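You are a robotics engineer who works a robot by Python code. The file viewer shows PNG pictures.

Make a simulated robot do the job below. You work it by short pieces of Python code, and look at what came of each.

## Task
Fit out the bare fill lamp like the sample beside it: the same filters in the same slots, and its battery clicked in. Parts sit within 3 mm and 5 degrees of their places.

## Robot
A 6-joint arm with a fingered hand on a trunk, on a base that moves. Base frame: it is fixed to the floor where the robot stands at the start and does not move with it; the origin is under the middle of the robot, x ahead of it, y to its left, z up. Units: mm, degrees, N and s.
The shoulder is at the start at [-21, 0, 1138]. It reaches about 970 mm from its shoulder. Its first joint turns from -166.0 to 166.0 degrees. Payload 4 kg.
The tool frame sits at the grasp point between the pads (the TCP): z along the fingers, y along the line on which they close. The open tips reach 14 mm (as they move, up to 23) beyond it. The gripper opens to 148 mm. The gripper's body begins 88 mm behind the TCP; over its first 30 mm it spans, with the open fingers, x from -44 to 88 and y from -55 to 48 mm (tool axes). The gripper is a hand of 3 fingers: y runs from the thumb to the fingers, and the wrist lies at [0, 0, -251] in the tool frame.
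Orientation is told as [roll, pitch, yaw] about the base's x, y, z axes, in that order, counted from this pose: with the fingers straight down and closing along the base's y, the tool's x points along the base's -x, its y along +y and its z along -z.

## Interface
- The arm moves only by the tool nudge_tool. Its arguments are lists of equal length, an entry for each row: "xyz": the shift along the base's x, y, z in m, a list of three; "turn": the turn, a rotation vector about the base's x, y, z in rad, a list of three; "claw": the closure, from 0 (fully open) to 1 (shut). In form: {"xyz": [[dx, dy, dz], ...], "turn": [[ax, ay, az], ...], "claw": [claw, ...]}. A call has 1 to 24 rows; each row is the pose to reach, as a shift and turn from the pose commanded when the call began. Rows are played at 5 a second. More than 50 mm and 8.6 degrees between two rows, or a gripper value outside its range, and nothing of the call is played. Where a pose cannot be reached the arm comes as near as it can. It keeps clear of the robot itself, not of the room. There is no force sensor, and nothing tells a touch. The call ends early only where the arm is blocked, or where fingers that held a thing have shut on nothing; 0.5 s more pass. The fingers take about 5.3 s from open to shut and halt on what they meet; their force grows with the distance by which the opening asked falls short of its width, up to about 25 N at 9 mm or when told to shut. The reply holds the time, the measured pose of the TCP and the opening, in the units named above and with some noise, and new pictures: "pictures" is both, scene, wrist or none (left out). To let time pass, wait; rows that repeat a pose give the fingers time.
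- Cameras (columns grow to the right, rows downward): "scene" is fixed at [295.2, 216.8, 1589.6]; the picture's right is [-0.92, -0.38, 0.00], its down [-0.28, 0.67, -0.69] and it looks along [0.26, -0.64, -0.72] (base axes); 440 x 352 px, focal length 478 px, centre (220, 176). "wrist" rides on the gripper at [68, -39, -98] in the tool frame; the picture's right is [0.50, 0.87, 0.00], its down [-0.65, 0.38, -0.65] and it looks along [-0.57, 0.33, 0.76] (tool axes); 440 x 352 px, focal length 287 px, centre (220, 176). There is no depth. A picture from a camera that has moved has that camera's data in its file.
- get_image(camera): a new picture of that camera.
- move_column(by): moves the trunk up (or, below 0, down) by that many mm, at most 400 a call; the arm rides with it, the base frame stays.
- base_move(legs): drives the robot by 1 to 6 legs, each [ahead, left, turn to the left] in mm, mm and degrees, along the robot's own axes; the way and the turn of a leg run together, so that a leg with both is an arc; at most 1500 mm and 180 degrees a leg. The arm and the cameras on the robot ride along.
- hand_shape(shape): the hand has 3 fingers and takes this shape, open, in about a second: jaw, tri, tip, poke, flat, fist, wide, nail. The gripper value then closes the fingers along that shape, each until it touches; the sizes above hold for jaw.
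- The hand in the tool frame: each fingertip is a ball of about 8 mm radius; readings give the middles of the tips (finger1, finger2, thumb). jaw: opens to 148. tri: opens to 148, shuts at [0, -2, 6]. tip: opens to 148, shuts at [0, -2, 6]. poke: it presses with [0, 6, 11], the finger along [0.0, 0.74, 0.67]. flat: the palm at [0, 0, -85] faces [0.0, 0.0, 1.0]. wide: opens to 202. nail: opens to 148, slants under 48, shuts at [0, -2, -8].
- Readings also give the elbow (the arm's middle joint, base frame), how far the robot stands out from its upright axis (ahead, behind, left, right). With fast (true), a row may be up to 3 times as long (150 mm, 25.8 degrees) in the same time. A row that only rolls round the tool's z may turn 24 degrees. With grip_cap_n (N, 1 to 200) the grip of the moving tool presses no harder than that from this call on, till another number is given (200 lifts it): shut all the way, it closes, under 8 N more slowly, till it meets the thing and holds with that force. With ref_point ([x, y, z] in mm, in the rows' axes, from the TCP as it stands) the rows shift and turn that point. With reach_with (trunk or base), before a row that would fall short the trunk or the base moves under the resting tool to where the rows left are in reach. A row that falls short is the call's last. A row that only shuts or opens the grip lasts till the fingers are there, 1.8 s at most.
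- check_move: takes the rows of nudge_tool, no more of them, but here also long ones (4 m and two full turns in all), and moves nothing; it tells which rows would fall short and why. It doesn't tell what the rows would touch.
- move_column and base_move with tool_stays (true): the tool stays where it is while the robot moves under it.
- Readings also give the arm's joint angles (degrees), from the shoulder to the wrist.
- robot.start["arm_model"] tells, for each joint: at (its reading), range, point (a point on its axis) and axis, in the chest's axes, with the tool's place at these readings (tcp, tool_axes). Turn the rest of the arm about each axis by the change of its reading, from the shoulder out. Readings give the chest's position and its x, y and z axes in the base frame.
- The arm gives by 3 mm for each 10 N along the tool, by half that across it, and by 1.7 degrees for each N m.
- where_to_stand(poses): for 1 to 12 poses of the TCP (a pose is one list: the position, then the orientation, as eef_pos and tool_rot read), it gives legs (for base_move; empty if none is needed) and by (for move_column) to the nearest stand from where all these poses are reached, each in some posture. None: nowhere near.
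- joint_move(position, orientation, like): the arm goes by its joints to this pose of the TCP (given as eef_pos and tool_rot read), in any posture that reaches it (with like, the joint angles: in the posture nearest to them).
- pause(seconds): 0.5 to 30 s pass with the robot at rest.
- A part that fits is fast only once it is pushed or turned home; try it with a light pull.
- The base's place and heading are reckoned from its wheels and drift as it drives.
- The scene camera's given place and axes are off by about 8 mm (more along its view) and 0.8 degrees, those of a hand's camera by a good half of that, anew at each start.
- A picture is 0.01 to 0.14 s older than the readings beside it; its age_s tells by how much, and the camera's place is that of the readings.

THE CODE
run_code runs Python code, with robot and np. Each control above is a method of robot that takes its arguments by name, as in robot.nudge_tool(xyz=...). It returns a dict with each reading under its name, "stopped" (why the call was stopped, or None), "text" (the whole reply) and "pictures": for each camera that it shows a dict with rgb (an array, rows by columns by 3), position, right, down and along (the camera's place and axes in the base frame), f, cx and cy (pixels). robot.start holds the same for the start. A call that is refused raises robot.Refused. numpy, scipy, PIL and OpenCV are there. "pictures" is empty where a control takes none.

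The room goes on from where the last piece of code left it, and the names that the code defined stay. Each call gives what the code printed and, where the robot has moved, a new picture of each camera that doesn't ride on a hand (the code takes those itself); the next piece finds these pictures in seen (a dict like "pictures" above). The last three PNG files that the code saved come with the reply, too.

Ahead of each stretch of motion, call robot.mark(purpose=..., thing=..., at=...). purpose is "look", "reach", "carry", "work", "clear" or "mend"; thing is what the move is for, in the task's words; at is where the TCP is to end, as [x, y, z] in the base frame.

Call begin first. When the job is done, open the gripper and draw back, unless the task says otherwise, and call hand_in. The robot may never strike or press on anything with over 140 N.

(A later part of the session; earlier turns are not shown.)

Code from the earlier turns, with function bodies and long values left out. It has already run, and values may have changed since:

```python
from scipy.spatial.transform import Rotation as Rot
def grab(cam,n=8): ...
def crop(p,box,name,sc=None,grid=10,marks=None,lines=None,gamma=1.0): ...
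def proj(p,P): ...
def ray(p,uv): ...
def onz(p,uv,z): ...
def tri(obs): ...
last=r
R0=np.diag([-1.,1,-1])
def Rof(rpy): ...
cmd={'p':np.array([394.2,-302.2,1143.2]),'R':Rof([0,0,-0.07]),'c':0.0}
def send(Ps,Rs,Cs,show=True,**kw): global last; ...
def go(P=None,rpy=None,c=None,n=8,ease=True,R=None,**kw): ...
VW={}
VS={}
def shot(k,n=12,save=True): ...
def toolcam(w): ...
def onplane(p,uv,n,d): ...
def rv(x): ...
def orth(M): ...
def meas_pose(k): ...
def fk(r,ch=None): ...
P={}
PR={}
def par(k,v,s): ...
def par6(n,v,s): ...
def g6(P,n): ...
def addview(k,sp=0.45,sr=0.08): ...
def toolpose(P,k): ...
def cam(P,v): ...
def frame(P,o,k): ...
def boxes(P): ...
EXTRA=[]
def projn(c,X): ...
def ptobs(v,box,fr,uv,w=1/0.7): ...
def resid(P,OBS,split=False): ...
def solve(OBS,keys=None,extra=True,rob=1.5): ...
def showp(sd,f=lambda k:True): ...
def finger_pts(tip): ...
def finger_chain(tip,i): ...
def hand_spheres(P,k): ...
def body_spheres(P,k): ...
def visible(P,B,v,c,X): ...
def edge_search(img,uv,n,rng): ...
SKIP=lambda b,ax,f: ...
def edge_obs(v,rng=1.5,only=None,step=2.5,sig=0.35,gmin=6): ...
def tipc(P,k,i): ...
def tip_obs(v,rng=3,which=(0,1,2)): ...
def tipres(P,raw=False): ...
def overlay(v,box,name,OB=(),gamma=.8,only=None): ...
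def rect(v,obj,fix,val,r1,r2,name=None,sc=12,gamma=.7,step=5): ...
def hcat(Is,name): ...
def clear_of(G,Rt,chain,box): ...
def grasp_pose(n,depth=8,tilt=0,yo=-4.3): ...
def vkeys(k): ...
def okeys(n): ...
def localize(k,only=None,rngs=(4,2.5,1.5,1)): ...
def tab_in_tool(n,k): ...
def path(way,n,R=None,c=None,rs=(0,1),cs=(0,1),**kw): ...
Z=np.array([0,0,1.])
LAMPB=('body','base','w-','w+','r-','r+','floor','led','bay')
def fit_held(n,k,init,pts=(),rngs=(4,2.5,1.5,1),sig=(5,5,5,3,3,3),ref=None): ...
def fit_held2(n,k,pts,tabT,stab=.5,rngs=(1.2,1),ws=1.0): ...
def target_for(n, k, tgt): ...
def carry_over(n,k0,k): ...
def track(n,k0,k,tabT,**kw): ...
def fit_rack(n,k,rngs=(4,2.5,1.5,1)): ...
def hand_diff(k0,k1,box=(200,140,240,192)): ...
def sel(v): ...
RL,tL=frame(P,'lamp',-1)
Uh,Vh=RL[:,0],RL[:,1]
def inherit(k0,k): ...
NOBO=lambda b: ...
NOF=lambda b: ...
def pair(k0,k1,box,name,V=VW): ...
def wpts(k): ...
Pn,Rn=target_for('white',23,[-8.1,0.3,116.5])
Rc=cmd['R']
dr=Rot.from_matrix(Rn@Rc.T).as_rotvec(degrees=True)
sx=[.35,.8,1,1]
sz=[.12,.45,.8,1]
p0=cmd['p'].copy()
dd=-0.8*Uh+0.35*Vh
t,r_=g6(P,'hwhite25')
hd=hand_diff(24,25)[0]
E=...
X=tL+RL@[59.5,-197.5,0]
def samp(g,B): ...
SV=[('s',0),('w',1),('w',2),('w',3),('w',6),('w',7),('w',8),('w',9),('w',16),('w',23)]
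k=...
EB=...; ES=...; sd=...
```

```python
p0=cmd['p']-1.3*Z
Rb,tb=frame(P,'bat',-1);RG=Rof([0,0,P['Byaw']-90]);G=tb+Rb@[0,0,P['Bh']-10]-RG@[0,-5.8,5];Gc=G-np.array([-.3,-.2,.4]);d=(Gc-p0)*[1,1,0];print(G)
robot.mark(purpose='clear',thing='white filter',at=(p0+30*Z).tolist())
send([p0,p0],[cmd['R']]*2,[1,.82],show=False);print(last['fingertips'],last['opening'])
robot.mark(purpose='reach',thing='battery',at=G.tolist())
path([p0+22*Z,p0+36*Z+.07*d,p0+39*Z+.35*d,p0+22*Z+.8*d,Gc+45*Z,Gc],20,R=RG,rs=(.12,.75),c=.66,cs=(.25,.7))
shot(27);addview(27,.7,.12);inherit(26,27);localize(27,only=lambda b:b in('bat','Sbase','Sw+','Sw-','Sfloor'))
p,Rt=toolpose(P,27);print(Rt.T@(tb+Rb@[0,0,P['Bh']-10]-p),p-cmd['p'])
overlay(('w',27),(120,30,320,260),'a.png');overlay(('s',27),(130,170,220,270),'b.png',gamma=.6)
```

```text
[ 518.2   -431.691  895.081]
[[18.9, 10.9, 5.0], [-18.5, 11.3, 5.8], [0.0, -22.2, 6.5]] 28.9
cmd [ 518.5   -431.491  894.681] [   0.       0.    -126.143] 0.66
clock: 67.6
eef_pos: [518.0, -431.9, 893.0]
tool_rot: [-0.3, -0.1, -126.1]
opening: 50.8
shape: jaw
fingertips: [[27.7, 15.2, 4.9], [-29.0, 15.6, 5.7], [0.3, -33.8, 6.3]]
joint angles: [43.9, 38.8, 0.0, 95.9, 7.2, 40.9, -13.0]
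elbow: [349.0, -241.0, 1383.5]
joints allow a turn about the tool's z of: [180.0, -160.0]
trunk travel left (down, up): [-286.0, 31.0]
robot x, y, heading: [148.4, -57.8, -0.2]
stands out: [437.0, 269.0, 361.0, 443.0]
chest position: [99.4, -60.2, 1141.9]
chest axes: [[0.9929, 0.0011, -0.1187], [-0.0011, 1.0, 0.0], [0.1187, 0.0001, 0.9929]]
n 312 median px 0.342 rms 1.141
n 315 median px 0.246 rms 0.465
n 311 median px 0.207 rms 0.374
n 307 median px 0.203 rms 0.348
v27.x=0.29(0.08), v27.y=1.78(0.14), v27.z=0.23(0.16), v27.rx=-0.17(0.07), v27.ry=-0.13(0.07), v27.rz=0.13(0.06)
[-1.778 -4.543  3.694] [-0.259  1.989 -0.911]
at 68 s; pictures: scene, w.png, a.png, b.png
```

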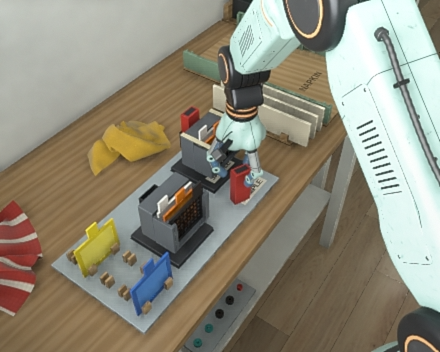

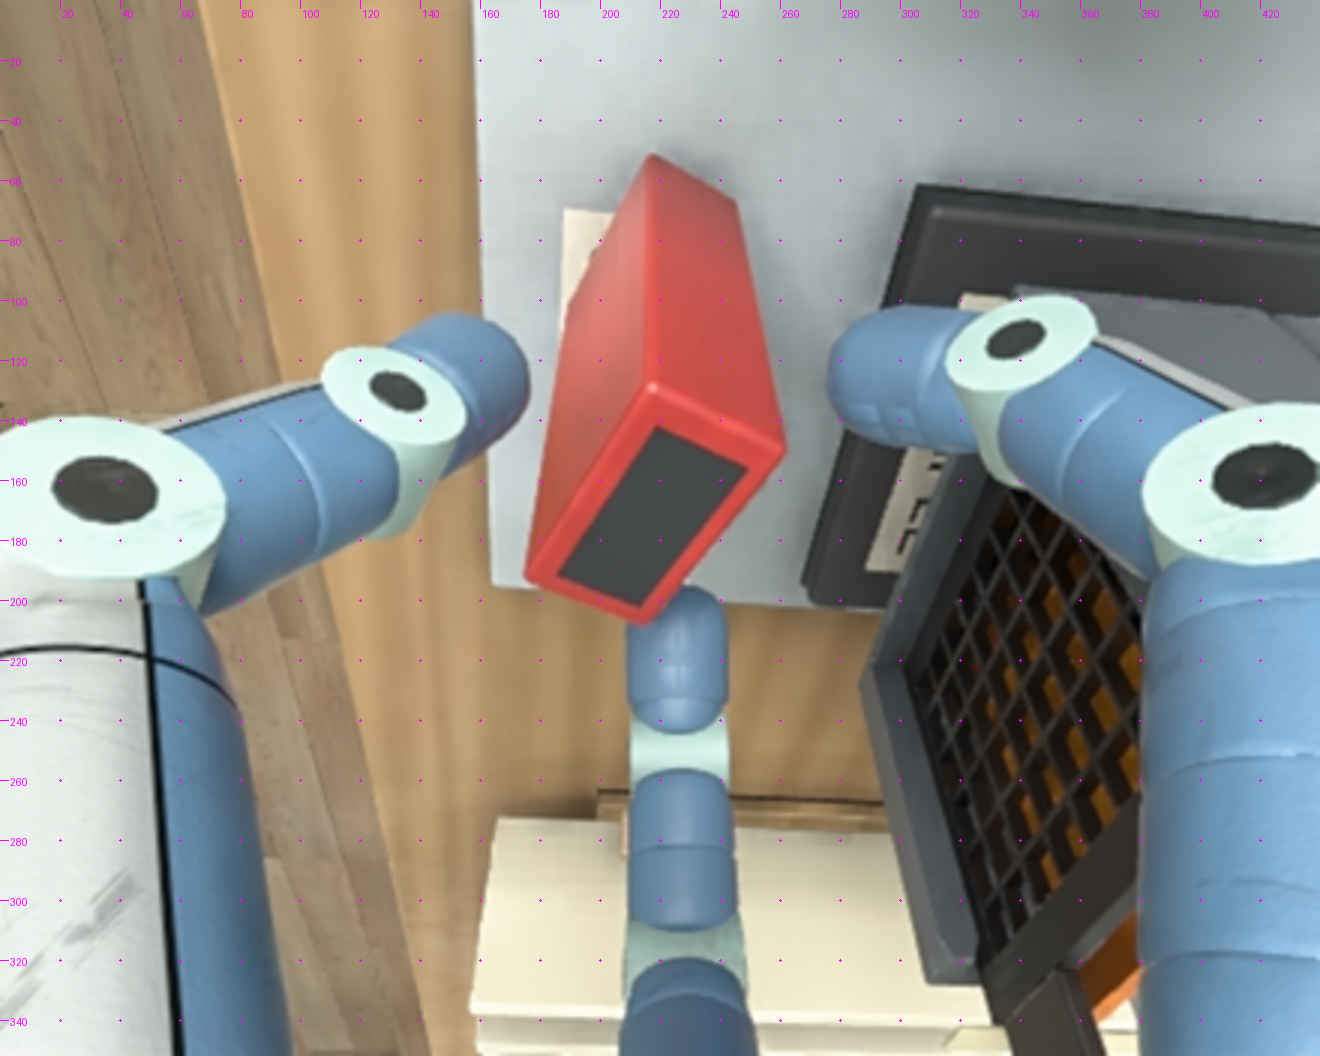

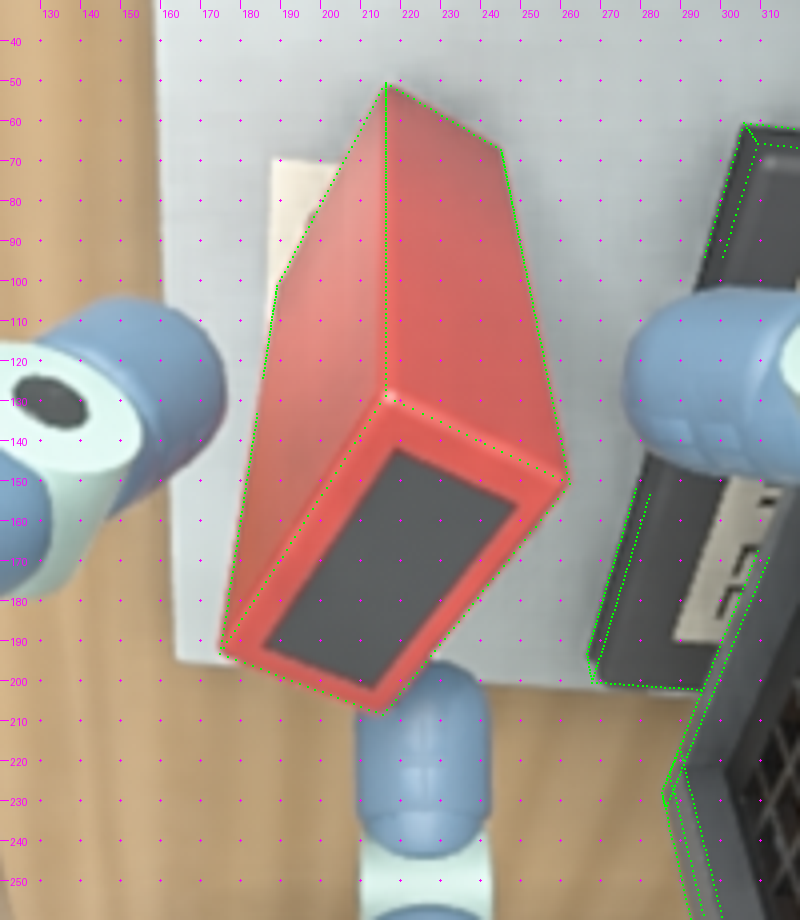

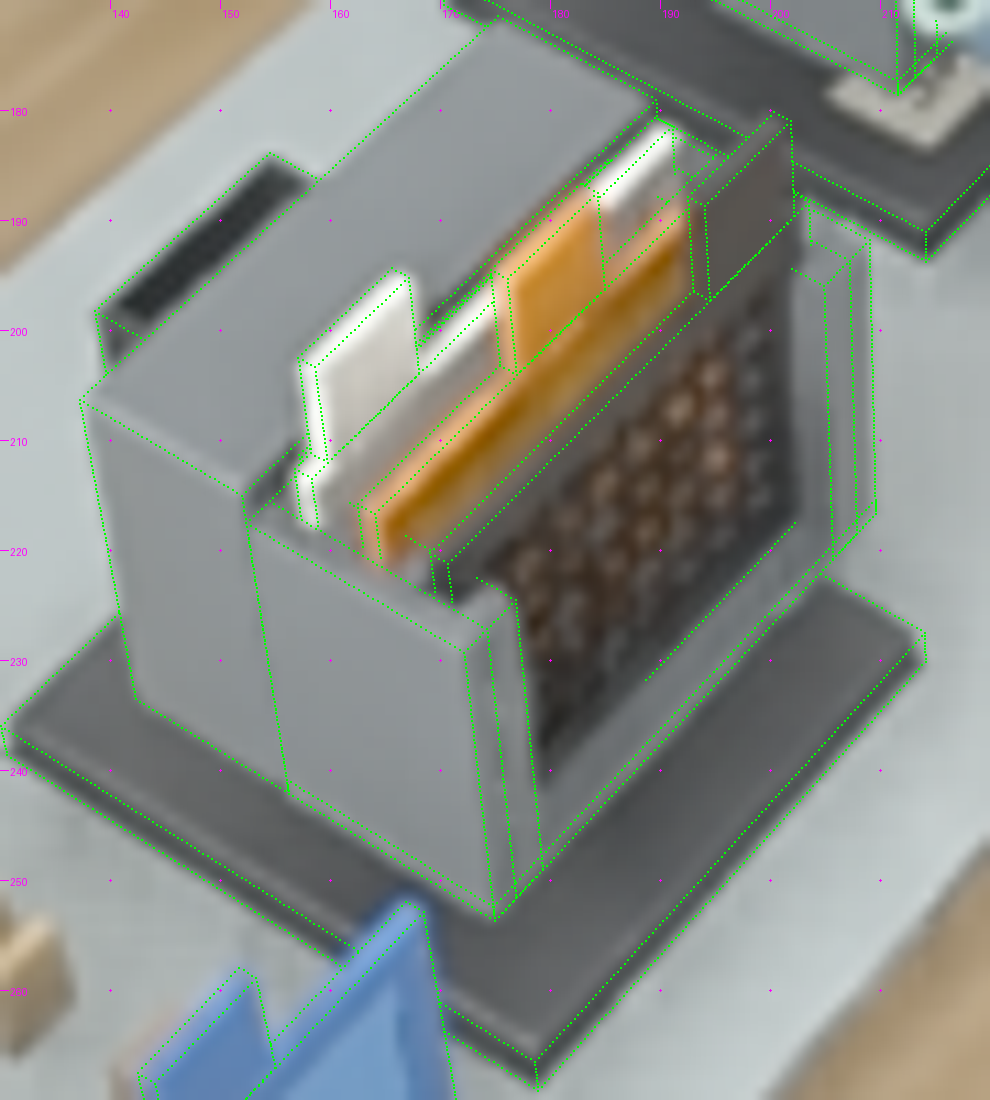

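```python
Pn=cmd['p']+Rt@np.array([-1.8,1.8,-0.5])
r=send([cmd['p']*.4+Pn*.6,Pn,Pn],[cmd['R']]*3,[.69,.72,1.0],grip_cap_n=25)
shot(28,save=False);addview(28,.7,.12);inherit(27,28)
pair(27,28,(140,30,300,250),'a.png')
```

```text
cmd [ 518.896 -434.004  895.185] [   0.       0.    -126.143] 1.0
clock: 70.3
eef_pos: [519.0, -433.8, 894.3]
tool_rot: [-0.3, -0.1, -126.1]
opening: 29.3
shape: jaw
fingertips: [[1.2, 8.6, 2.1], [-11.0, 6.8, 0.2], [-0.1, -25.0, 4.2]]
joint angles: [44.1, 38.9, 0.0, 95.4, 7.2, 41.1, -13.2]
elbow: [350.3, -243.3, 1379.6]
joints allow a turn about the tool's z of: [180.0, -160.0]
trunk travel left (down, up): [-286.0, 31.0]
robot x, y, heading: [148.4, -57.8, -0.2]
stands out: [429.0, 269.0, 361.0, 436.0]
chest position: [99.4, -60.2, 1141.9]
chest axes: [[0.9929, 0.0011, -0.1188], [-0.0011, 1.0, 0.0], [0.1188, 0.0001, 0.9929]]
at 70 s; pictures: scene, a.png
```

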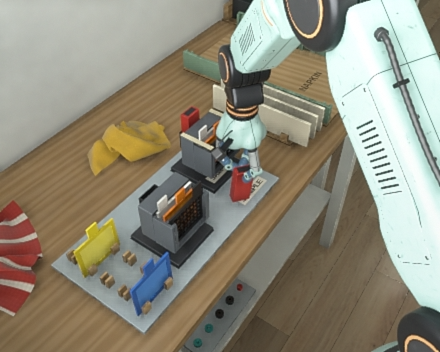

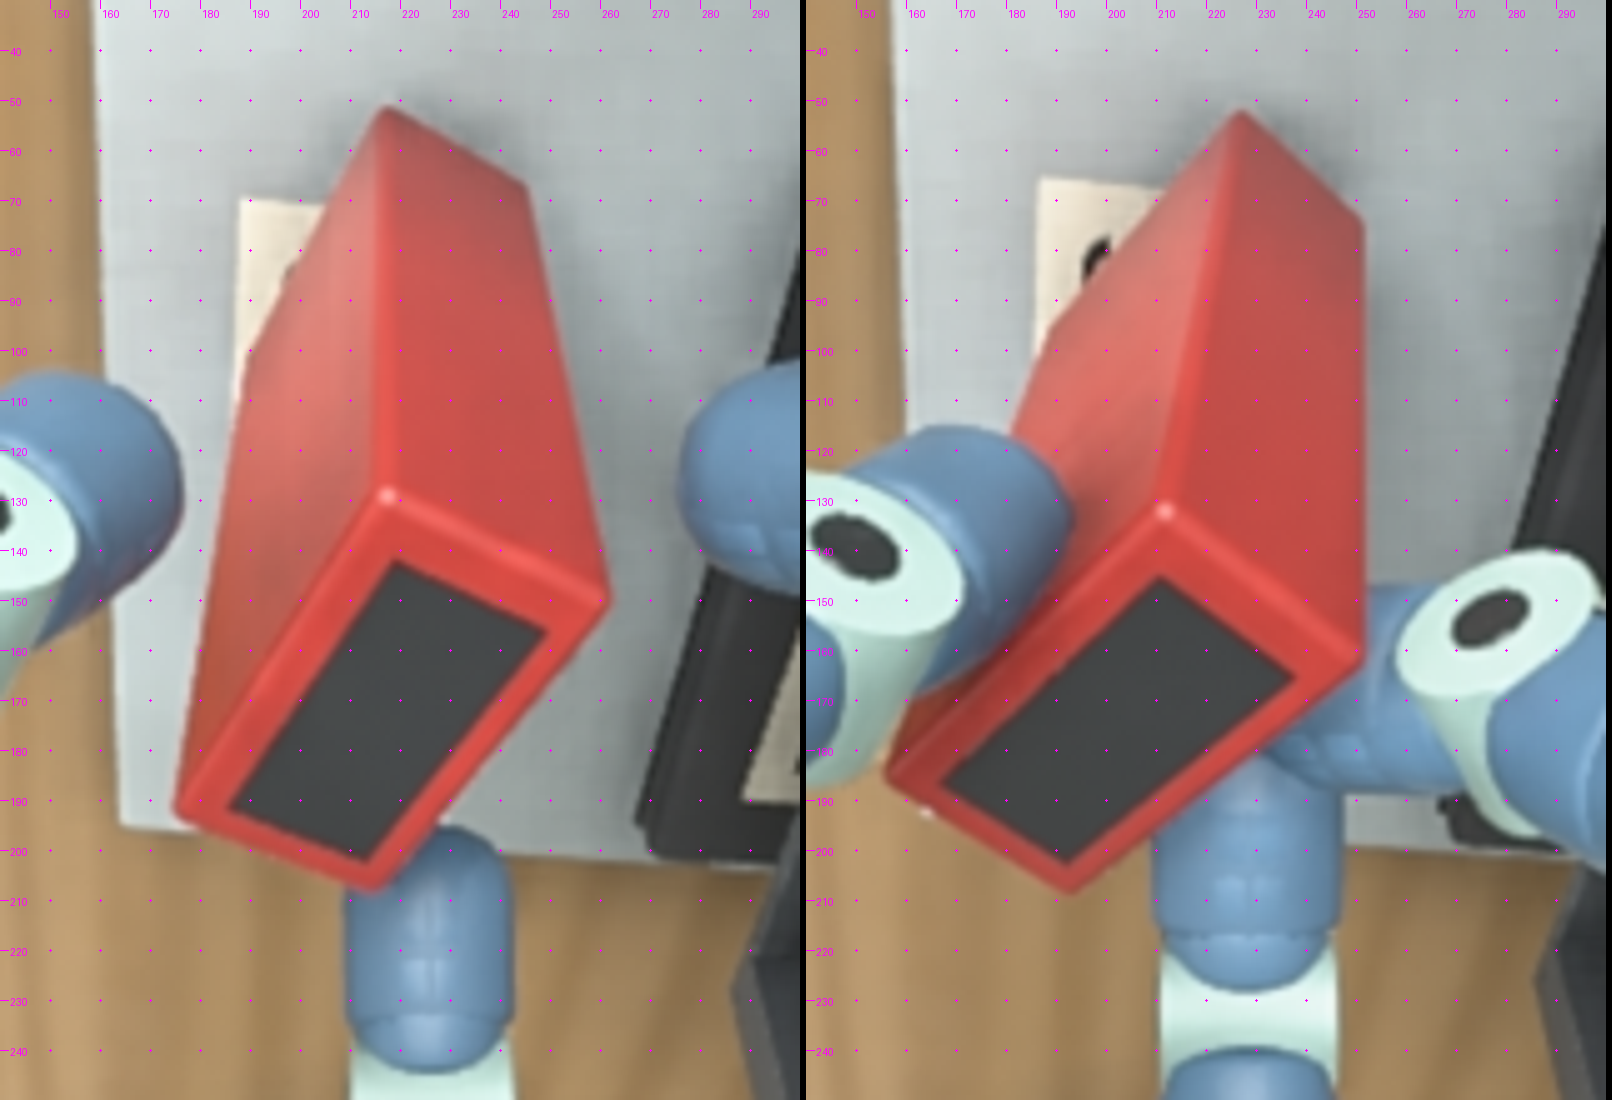

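```python
p0=cmd['p'].copy()
robot.mark(purpose='carry',thing='battery',at=(tL+RL@[58,0,136]).tolist())
r=send([p0+a*Z for a in(1.5,5,10,15,18)],[cmd['R']]*5,[1]*5)
shot(29,save=False);addview(29,.7,.12);inherit(28,29)
pair(28,29,(140,30,300,250),'a.png');crop(VS[29],(200,130,280,215),'b.png')
```

```text
cmd [ 518.896 -434.004  913.185] [   0.       0.    -126.143] 1
clock: 71.8
eef_pos: [518.3, -433.5, 912.5]
tool_rot: [-0.2, -0.1, -126.1]
opening: 28.8
shape: jaw
fingertips: [[1.4, 7.8, 2.5], [-11.0, 6.8, 0.2], [-0.1, -25.0, 4.2]]
joint angles: [44.3, 37.0, 0.0, 95.3, 6.9, 43.1, -12.9]
elbow: [341.4, -235.5, 1390.7]
joints allow a turn about the tool's z of: [180.0, -160.0]
trunk travel left (down, up): [-286.0, 31.0]
robot x, y, heading: [148.4, -57.8, -0.2]
stands out: [429.0, 269.0, 361.0, 436.0]
chest position: [99.4, -60.2, 1141.9]
chest axes: [[0.9929, 0.0011, -0.1188], [-0.0011, 1.0, 0.0001], [0.1188, 0.0001, 0.9929]]
at 72 s; pictures: scene, a.png, b.png
```

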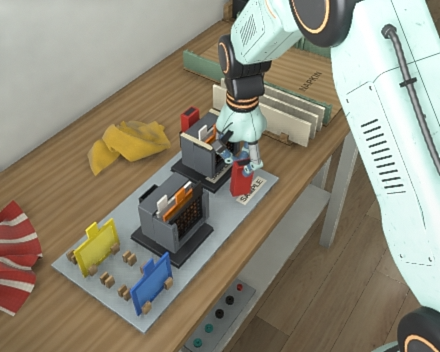

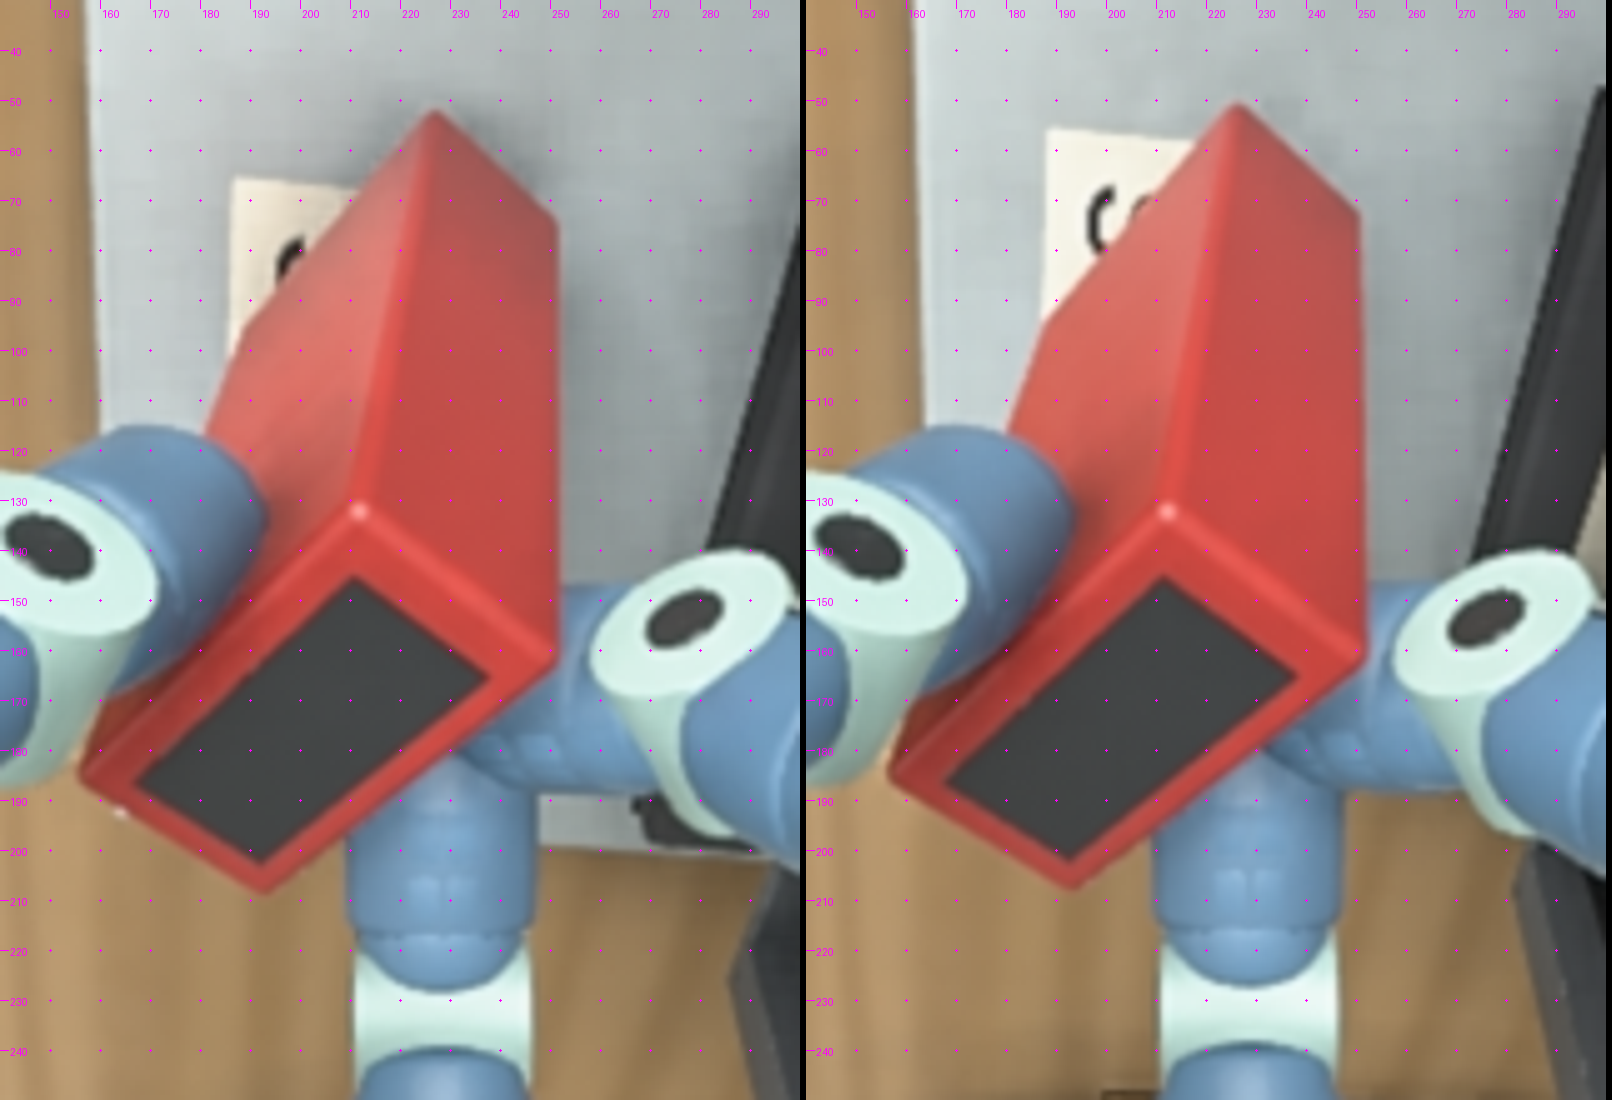

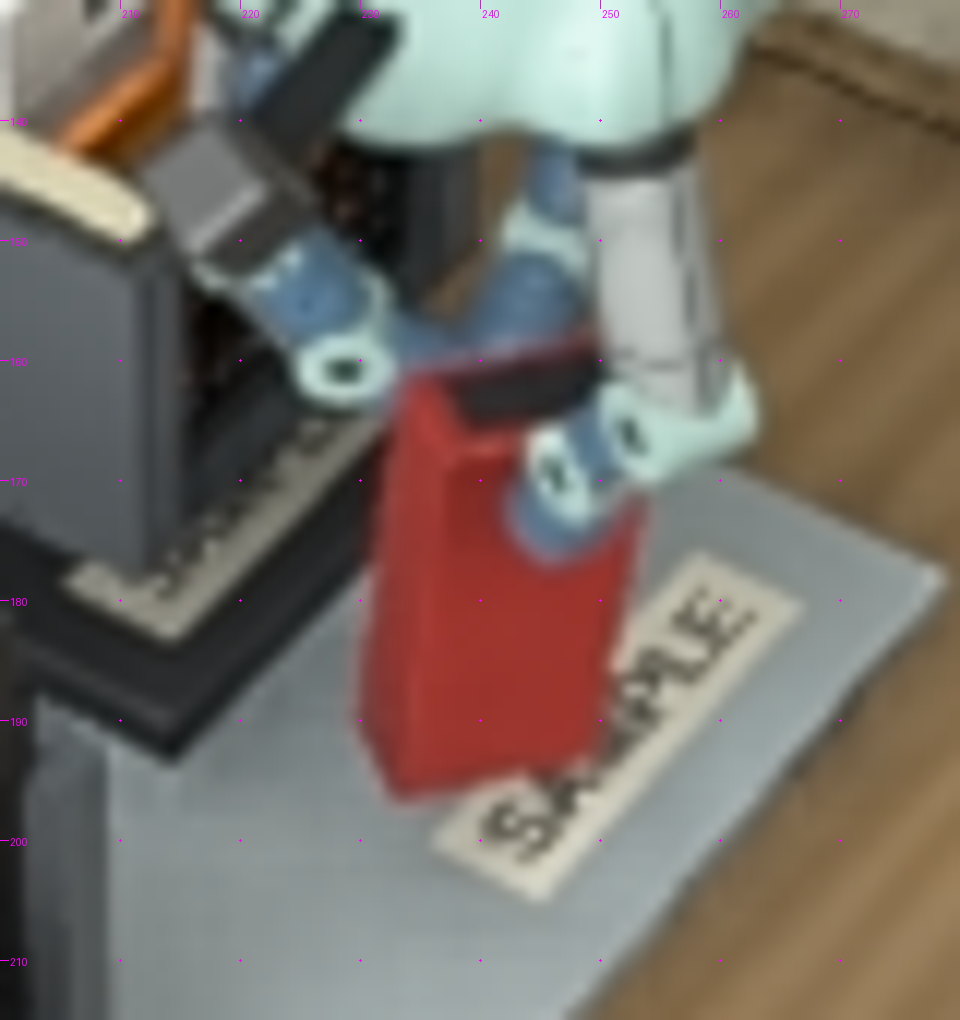

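```python
par('lt',7,2);par('lw',15,2)
def lab(g,B): B['batT']=('bat',(-g['lt'],-g['lw'],g['Bh']),(g['lt'],g['lw'],g['Bh']+.2))
EXTRA[:]=[samp,lab]
SREF=lambda b:b in('Sbase','Sw+','Sw-','Sfloor')+LAMPB
l27=[ptobs(('w',27),'batT',f,u) for f,u in(((0,1,1),(219,141.8)),((1,1,1),(249.5,156.3)),((1,0,1),(213.2,202.5)),((0,0,1),(185.2,191.3)))]
solve(l27,['lt','lw'],extra=False)
for _ in range(2):
    EB=sum([edge_obs(v,1.2,only=lambda b:b in('bat','batT')) for v in SV+[('w',27)]],[])+edge_obs(('w',27),1.2,only=SREF)
    sd=solve(EB+l27,['Bx','By','Byaw','Bt','Bw','Bh','lt','lw']+vkeys(27),extra=False)
showp(sd)
def bpts(k):
    v=('w',k)
    return [(v,'bat',f,u) for f,u in(((0,1,0),(226.2,50)),((1,1,0),(250.8,72.3)),((0,0,0),(187.7,94)),((1,1,1),(252.3,161.5)),((1,0,1),(193,208.3)),((0,0,1),(155.7,185)))]+[(v,'batT',f,u) for f,u in(((0,1,1),(211.3,145)),((1,1,1),(238.5,165)),((1,0,1),(192.7,202.3)),((0,0,1),(167.2,186)))]
localize(29,only=SREF);carry_over('bat',27,29)
for a in okeys('hbat29'):PR[a]=(P[a],15)
solve([ptobs(*a) for a in bpts(29)],okeys('hbat29'),extra=False)
E=fit_held2('bat',29,bpts(29),np.array([0,-9,9.]),stab=10)
overlay(('w',29),(140,30,300,250),'a.png',E);overlay(('s',29),(200,130,280,215),'b.png',E)
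Pn,Rn=target_for('bat',29,[51,0,102]);print(Pn,Rot.from_matrix(Rn@R0).as_euler('xyz',degrees=True),(np.array([P['Sx'],P['Sy'],P['z0']])-tL)@RL)
```

```text
n 8 median px 0.601 rms 0.635
n 585 median px 0.143 rms 0.308
n 574 median px 0.114 rms 0.3
Bx=513.44(0.06), By=-428.24(0.11), Byaw=-36.28(0.23), Bt=10.28(0.06), Bw=18.99(0.08), Bh=88.75(0.22), lt=7.17(0.11), lw=14.43(0.19), v27.x=0.23(0.09), v27.y=1.88(0.14), v27.z=0.61(0.16), v27.rx=-0.13(0.08), v27.ry=-0.14(0.07), v27.rz=0.13(0.06)
n 193 median px 0.218 rms 0.895
n 185 median px 0.215 rms 0.653
n 175 median px 0.136 rms 0.292
n 175 median px 0.131 rms 0.211
v29.x=0.30(0.13), v29.y=1.73(0.15), v29.z=0.27(0.18), v29.rx=-0.03(0.06), v29.ry=-0.08(0.09), v29.rz=0.03(0.07)
n 20 median px 0.176 rms 0.747
n 176 median px 0.117 rms 0.315
n 176 median px 0.105 rms 0.318
hbat29.x=-46.93(0.09), hbat29.y=-159.65(0.14), hbat29.z=21.00(0.29), hbat29.rx=2.66(0.19), hbat29.ry=-4.09(0.08), hbat29.rz=-35.03(0.25)
bottom corners [ -57.786 -175.188   19.767] [ -36.069 -144.115   22.225] grip pt [-3.371 -9.014  7.059]
[ 655.844 -293.245  993.658] [ -3.74   -3.021 -90.996] [  58.319 -195.636    0.   ]
at 72 s; pictures: a.png, b.png
```

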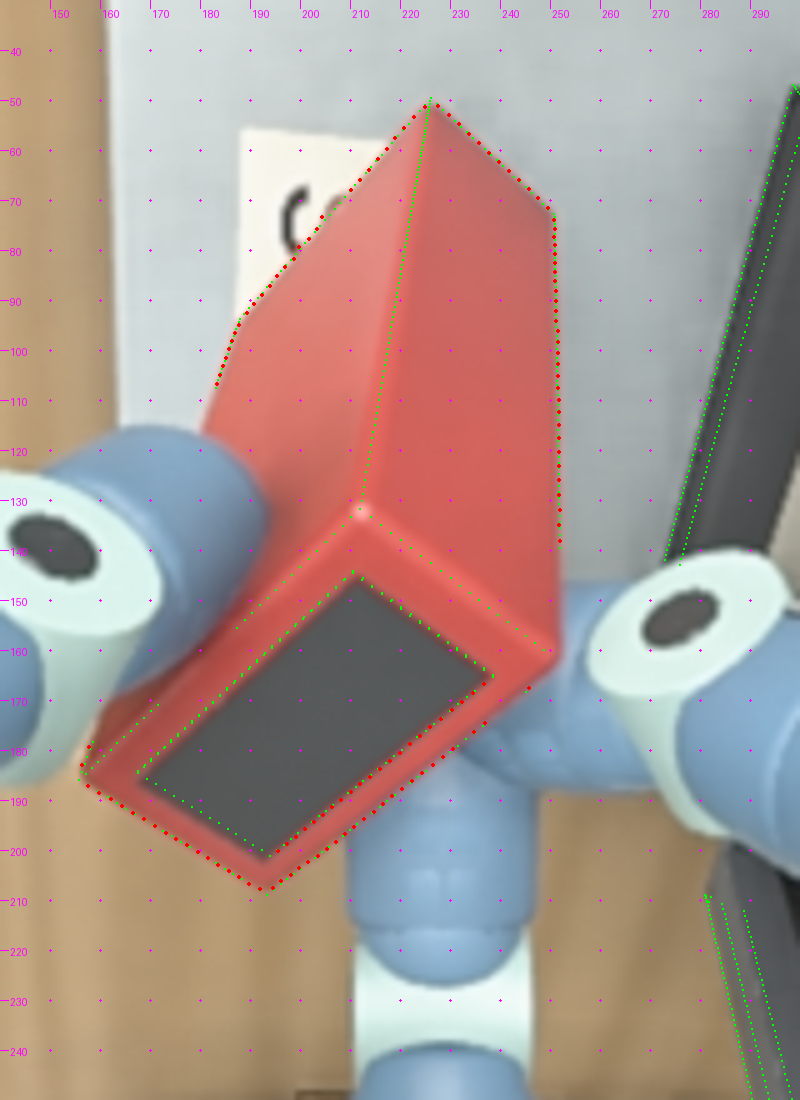

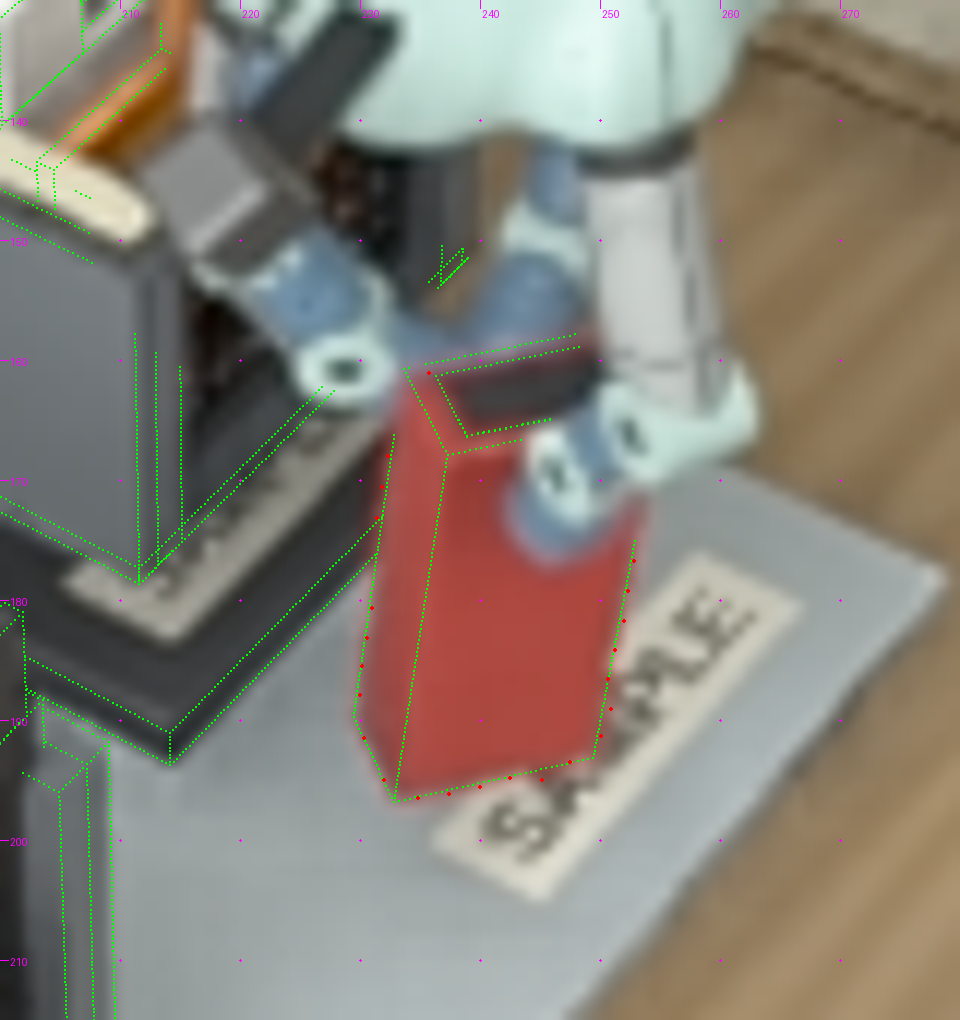

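```python
b0=g6(P,'hbat29')[0];p0=cmd['p'].copy();b1=np.array([51,0,102.])
o0=p0-(tL+RL@b0);o1=Pn-(tL+RL@b1)
way=[tL+RL@np.array(b)+o0+(o1-o0)*a for b,a in(((-47,-151,70),.15),((-30,-122,127),.45),((10,-83,147),.75),((45,-28,144),.95),((51,-2,126),1),((51,0,102),1))]
r=path(way,22,R=Rn,rs=(.1,.8))
def trackb(k0,k,rngs=(2.5,1.5,1)):
    shot(k,save=False);addview(k,.7,.12);inherit(k0,k);carry_over('bat',k0,k);localize(k,only=lambda b:b in LAMPB+('Sbase','Sbat'));carry_over('bat',k0,k);print('expected',g6(P,'hbat%s'%k))
    return fit_held2('bat',k,[],np.array([-3.4,-9,7.]),stab=10,rngs=rngs)
if not r['stopped']:
    E=trackb(29,30)
    overlay(('w',30),(130,20,300,250),'a.png',E,gamma=.7);overlay(('s',30),(115,140,195,235),'b.png',E,gamma=.7);crop(VW[30],(190,30,270,100),'c.png',gamma=.5,grid=5)
```

```text
cmd [ 655.844 -293.245  993.658] [ -3.74   -3.021 -90.996] 1.0
clock: 76.7
eef_pos: [654.4, -292.7, 994.0]
tool_rot: [-3.9, -3.0, -91.2]
opening: 28.1
shape: jaw
fingertips: [[2.3, 6.9, 2.9], [-9.5, 6.9, -0.1], [-0.1, -24.4, 5.4]]
joint angles: [22.8, 34.7, 0.0, 81.2, -1.7, 60.3, -20.4]
elbow: [386.3, -154.2, 1393.7]
joints allow a turn about the tool's z of: [190.0, -150.0]
trunk travel left (down, up): [-286.0, 31.0]
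robot x, y, heading: [148.4, -57.8, -0.2]
stands out: [579.0, 269.0, 361.0, 288.0]
chest position: [99.5, -60.1, 1141.9]
chest axes: [[0.9929, 0.0011, -0.1188], [-0.0011, 1.0, 0.0], [0.1188, 0.0001, 0.9929]]
n 169 median px 0.228 rms 0.933
n 162 median px 0.187 rms 0.8
n 145 median px 0.161 rms 0.403
n 141 median px 0.116 rms 0.303
v30.x=-0.85(0.13), v30.y=0.29(0.18), v30.z=-0.34(0.26), v30.rx=0.15(0.07), v30.ry=-0.20(0.06), v30.rz=0.15(0.03)
expected (array([ 49.559,  -1.204, 101.717]), array([ 0.273, -0.073, -0.112]))
n 137 median px 0.169 rms 0.581
n 141 median px 0.177 rms 0.447
n 130 median px 0.144 rms 0.231
hbat30.x=47.84(0.19), hbat30.y=-0.98(0.15), hbat30.z=101.76(0.40), hbat30.rx=0.16(0.25), hbat30.ry=0.59(0.15), hbat30.rz=2.13(0.32)
bottom corners [ 48.547 -19.965 101.697] [ 47.139  17.998 101.813] grip pt [-2.835 -9.779  7.046]
at 77 s; pictures: scene, a.png, b.png, c.png
```

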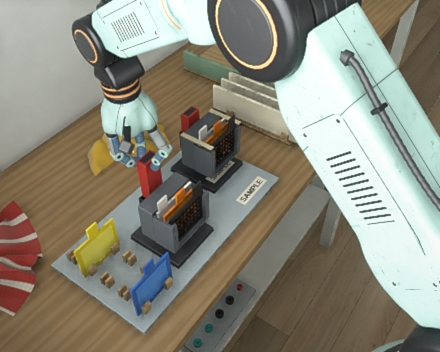

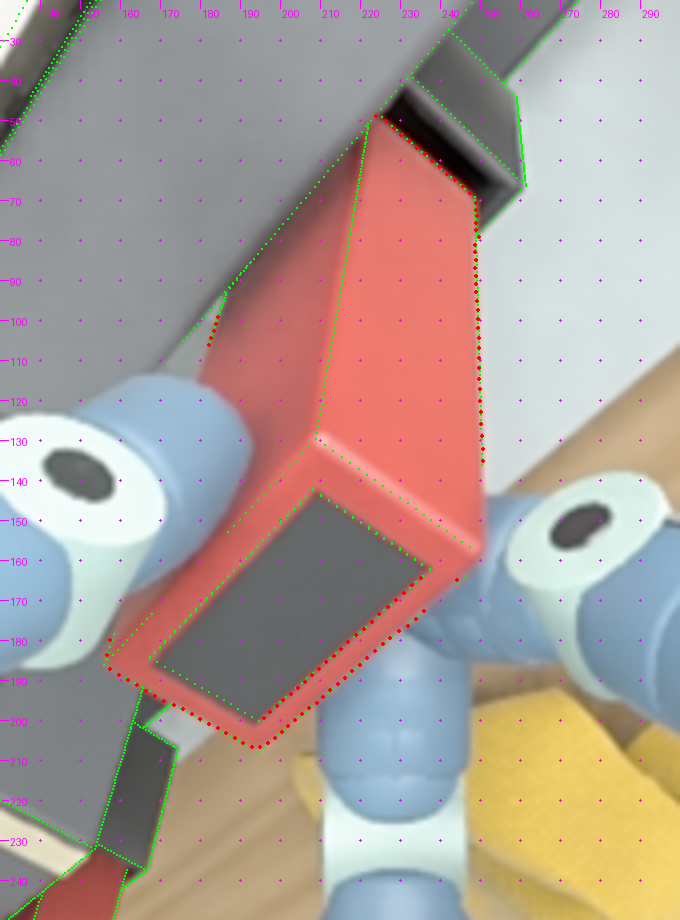

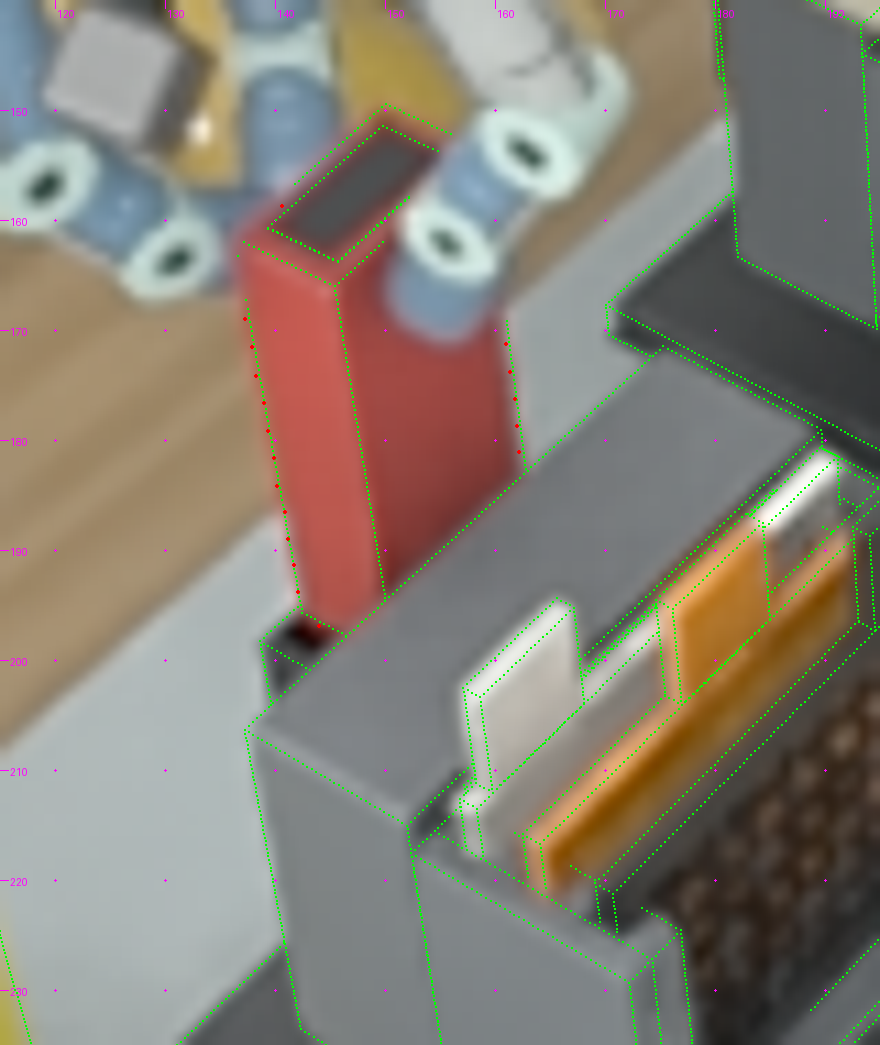

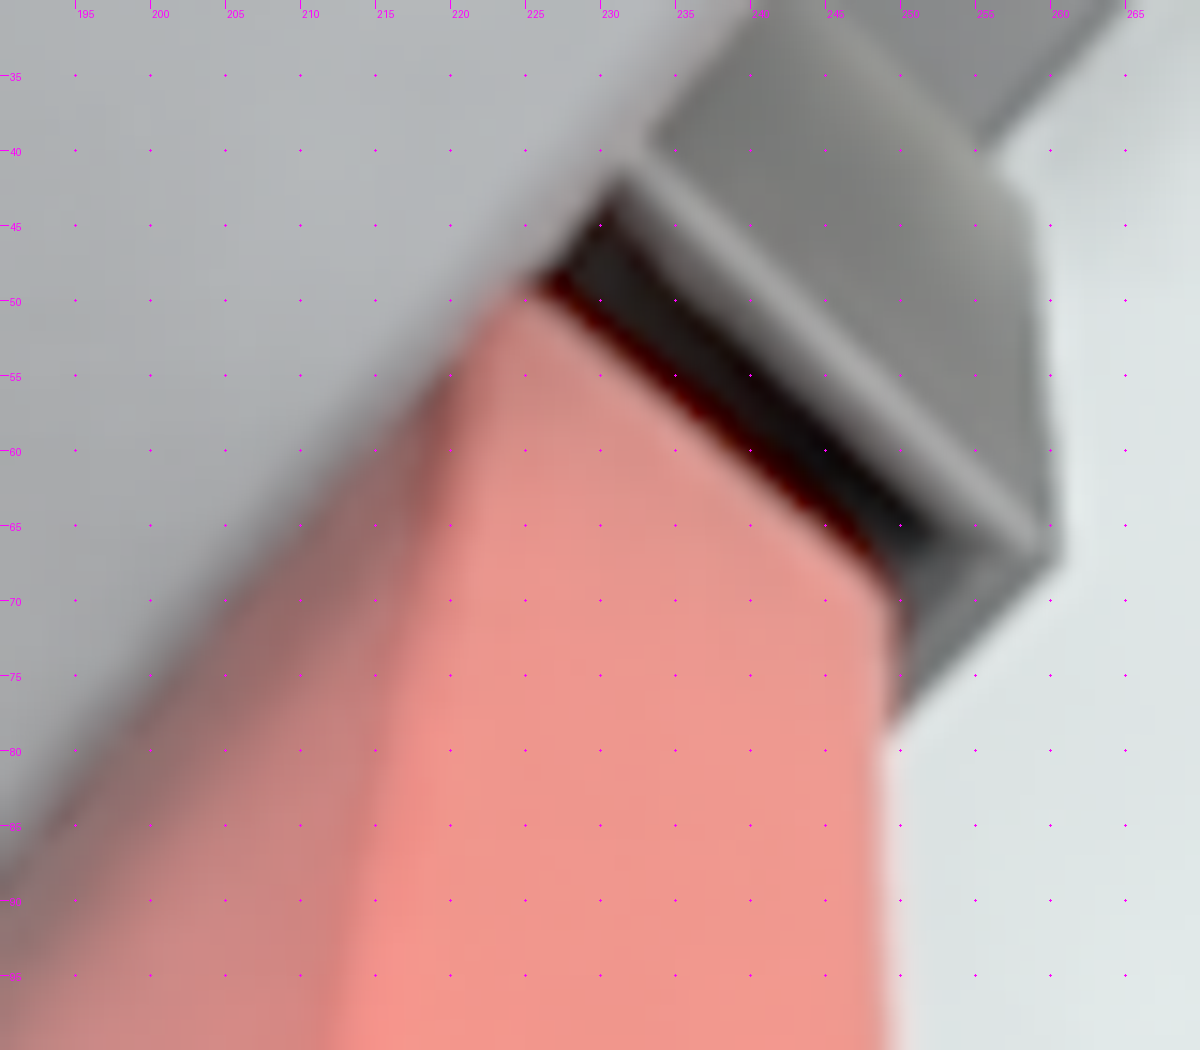

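```python
Pn,Rn=target_for('bat',30,[49.6,0,96.5]);print(Pn-cmd['p'])
p0=cmd['p'].copy();Rc=cmd['R'];dr=Rot.from_matrix(Rn@Rc.T).as_rotvec(degrees=True)
sx=[.4,.85,1];sz=[.2,.65,1]
send([np.r_[(p0+(Pn-p0)*a)[:2],p0[2]+(Pn[2]-p0[2])*b] for a,b in zip(sx,sz)],[rv(dr*a)@Rc for a in sx],[1]*3,show=False)
E=trackb(30,31)
overlay(('w',31),(130,20,300,250),'a.png',E,gamma=.7);crop(VW[31],(190,30,270,100),'c.png',gamma=.5,grid=5)
```

```text
[ 1.268  0.584 -5.168]
n 160 median px 0.183 rms 0.555
n 159 median px 0.193 rms 0.438
n 156 median px 0.187 rms 0.343
n 154 median px 0.195 rms 0.29
v31.x=-1.08(0.12), v31.y=-0.38(0.17), v31.z=-0.20(0.24), v31.rx=0.17(0.07), v31.ry=-0.21(0.06), v31.rz=0.11(0.04)
expected (array([50.06 , -0.717, 96.42 ]), array([-0.202,  0.255,  0.171]))
n 143 median px 0.148 rms 0.499
n 145 median px 0.179 rms 0.447
n 132 median px 0.151 rms 0.211
hbat31.x=49.69(0.19), hbat31.y=-0.49(0.15), hbat31.z=96.50(0.40), hbat31.rx=-0.21(0.25), hbat31.ry=0.42(0.15), hbat31.rz=1.01(0.32)
bottom corners [ 50.028 -19.481  96.572] [49.357 18.503 96.434] grip pt [-2.573 -9.895  6.957]
at 78 s; pictures: scene, a.png, c.png
```

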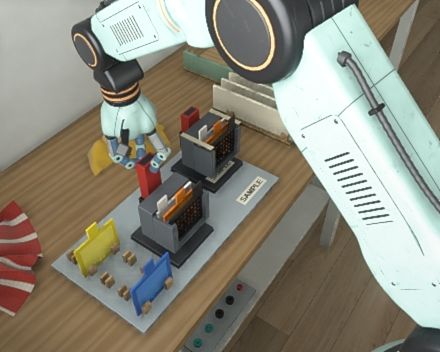

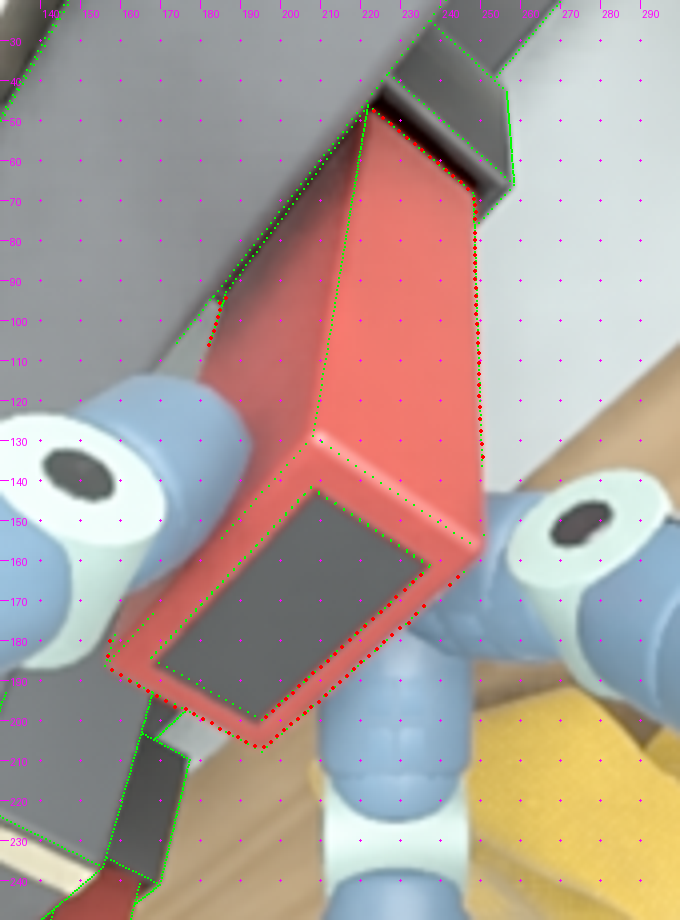

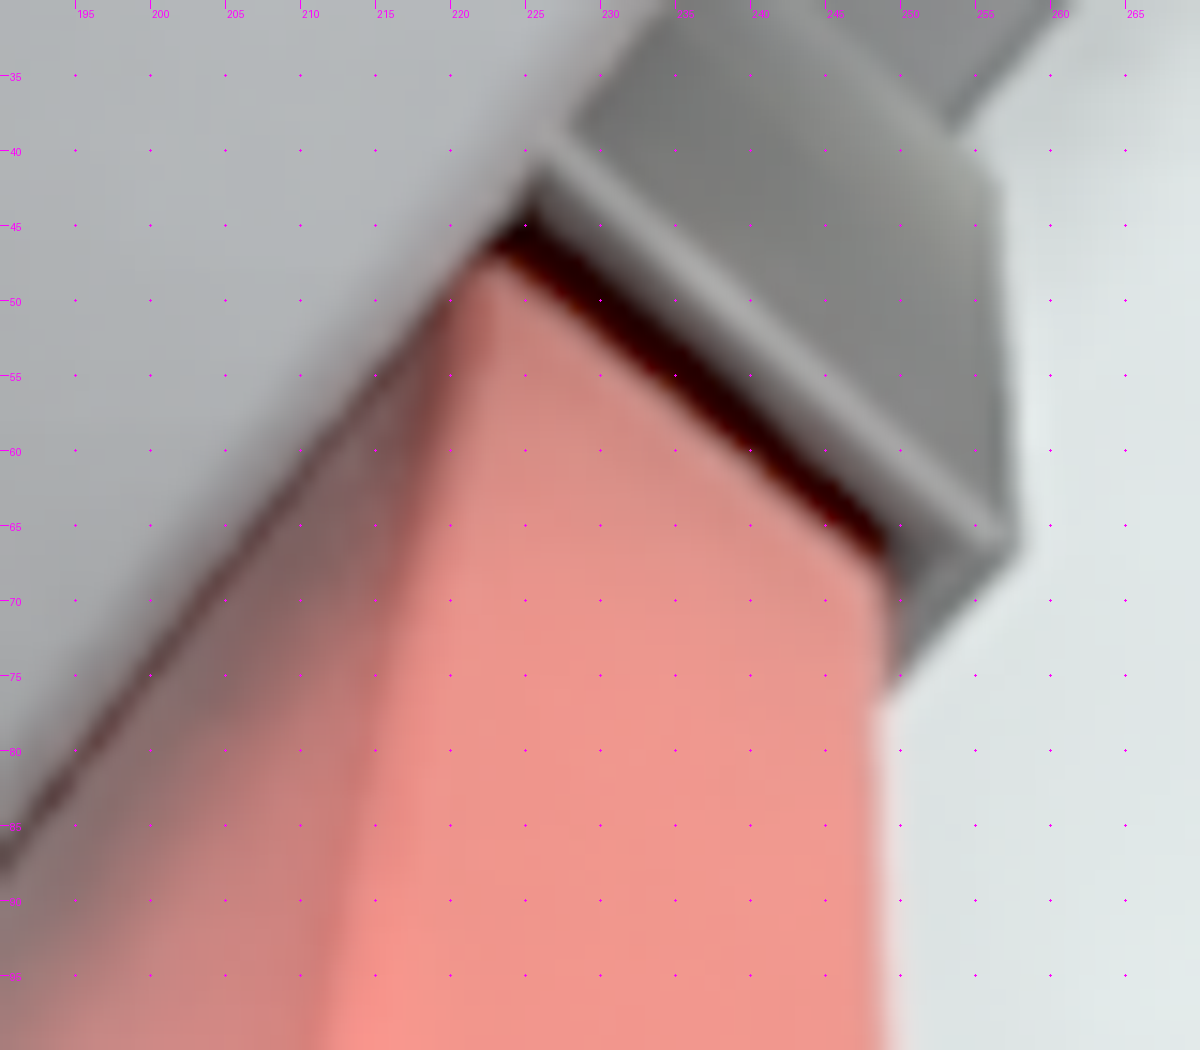

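```python
Pn,Rn=target_for('bat',31,[49.6,0,63]);p0=cmd['p'].copy();Rc=cmd['R'];dr=Rot.from_matrix(Rn@Rc.T).as_rotvec(degrees=True)
sx=[.8,1,1,1,1,1,1,1];sz=[.04,.12,.24,.4,.58,.76,.91,1]
send([np.r_[(p0+(Pn-p0)*a)[:2],p0[2]+(Pn[2]-p0[2])*b] for a,b in zip(sx,sz)],[rv(dr*a)@Rc for a in sx],[1]*8)
E=trackb(31,32);print(toolpose(P,32)[0]-cmd['p'])
overlay(('w',32),(100,0,330,250),'a.png',E,gamma=.7);overlay(('s',32),(115,150,195,245),'b.png',E,gamma=.7)
```

```text
cmd [ 656.528 -292.512  955.078] [ -2.735  -3.147 -94.188] 1
clock: 79.8
eef_pos: [656.3, -291.7, 958.3]
tool_rot: [-2.8, -3.1, -94.1]
opening: 27.3
shape: jaw
fingertips: [[3.1, 6.9, 4.2], [-8.6, 6.8, -0.2], [-0.1, -24.4, 5.4]]
joint angles: [22.6, 37.1, 0.0, 83.3, -1.5, 54.9, -17.5]
elbow: [395.7, -156.5, 1384.7]
joints allow a turn about the tool's z of: [190.0, -150.0]
trunk travel left (down, up): [-286.0, 31.0]
robot x, y, heading: [148.4, -57.8, -0.2]
stands out: [577.0, 269.0, 361.0, 288.0]
chest position: [99.1, -60.0, 1141.9]
chest axes: [[0.993, 0.0011, -0.1184], [-0.0011, 1.0, -0.0002], [0.1184, 0.0003, 0.993]]
n 151 median px 0.287 rms 0.652
n 149 median px 0.293 rms 0.457
n 148 median px 0.249 rms 0.315
n 146 median px 0.202 rms 0.298
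v32.x=-0.39(0.09), v32.y=-0.13(0.18), v32.z=0.04(0.21), v32.rx=0.06(0.07), v32.ry=-0.13(0.06), v32.rz=0.11(0.04)
expected (array([50.427,  0.582, 66.229]), array([ 0.089, -0.269,  0.149]))
n 105 median px 0.24 rms 0.473
n 108 median px 0.203 rms 0.432
n 106 median px 0.193 rms 0.417
hbat32.x=49.38(1.21), hbat32.y=1.30(1.32), hbat32.z=66.91(0.56), hbat32.rx=0.43(0.80), hbat32.ry=0.24(0.68), hbat32.rz=1.18(0.50)
bottom corners [ 49.768 -17.686  66.761] [48.983 20.294 67.051] grip pt [ -2.271 -10.275   6.282]
[-0.798  0.626  2.899]
at 80 s; pictures: scene, a.png, b.png
```

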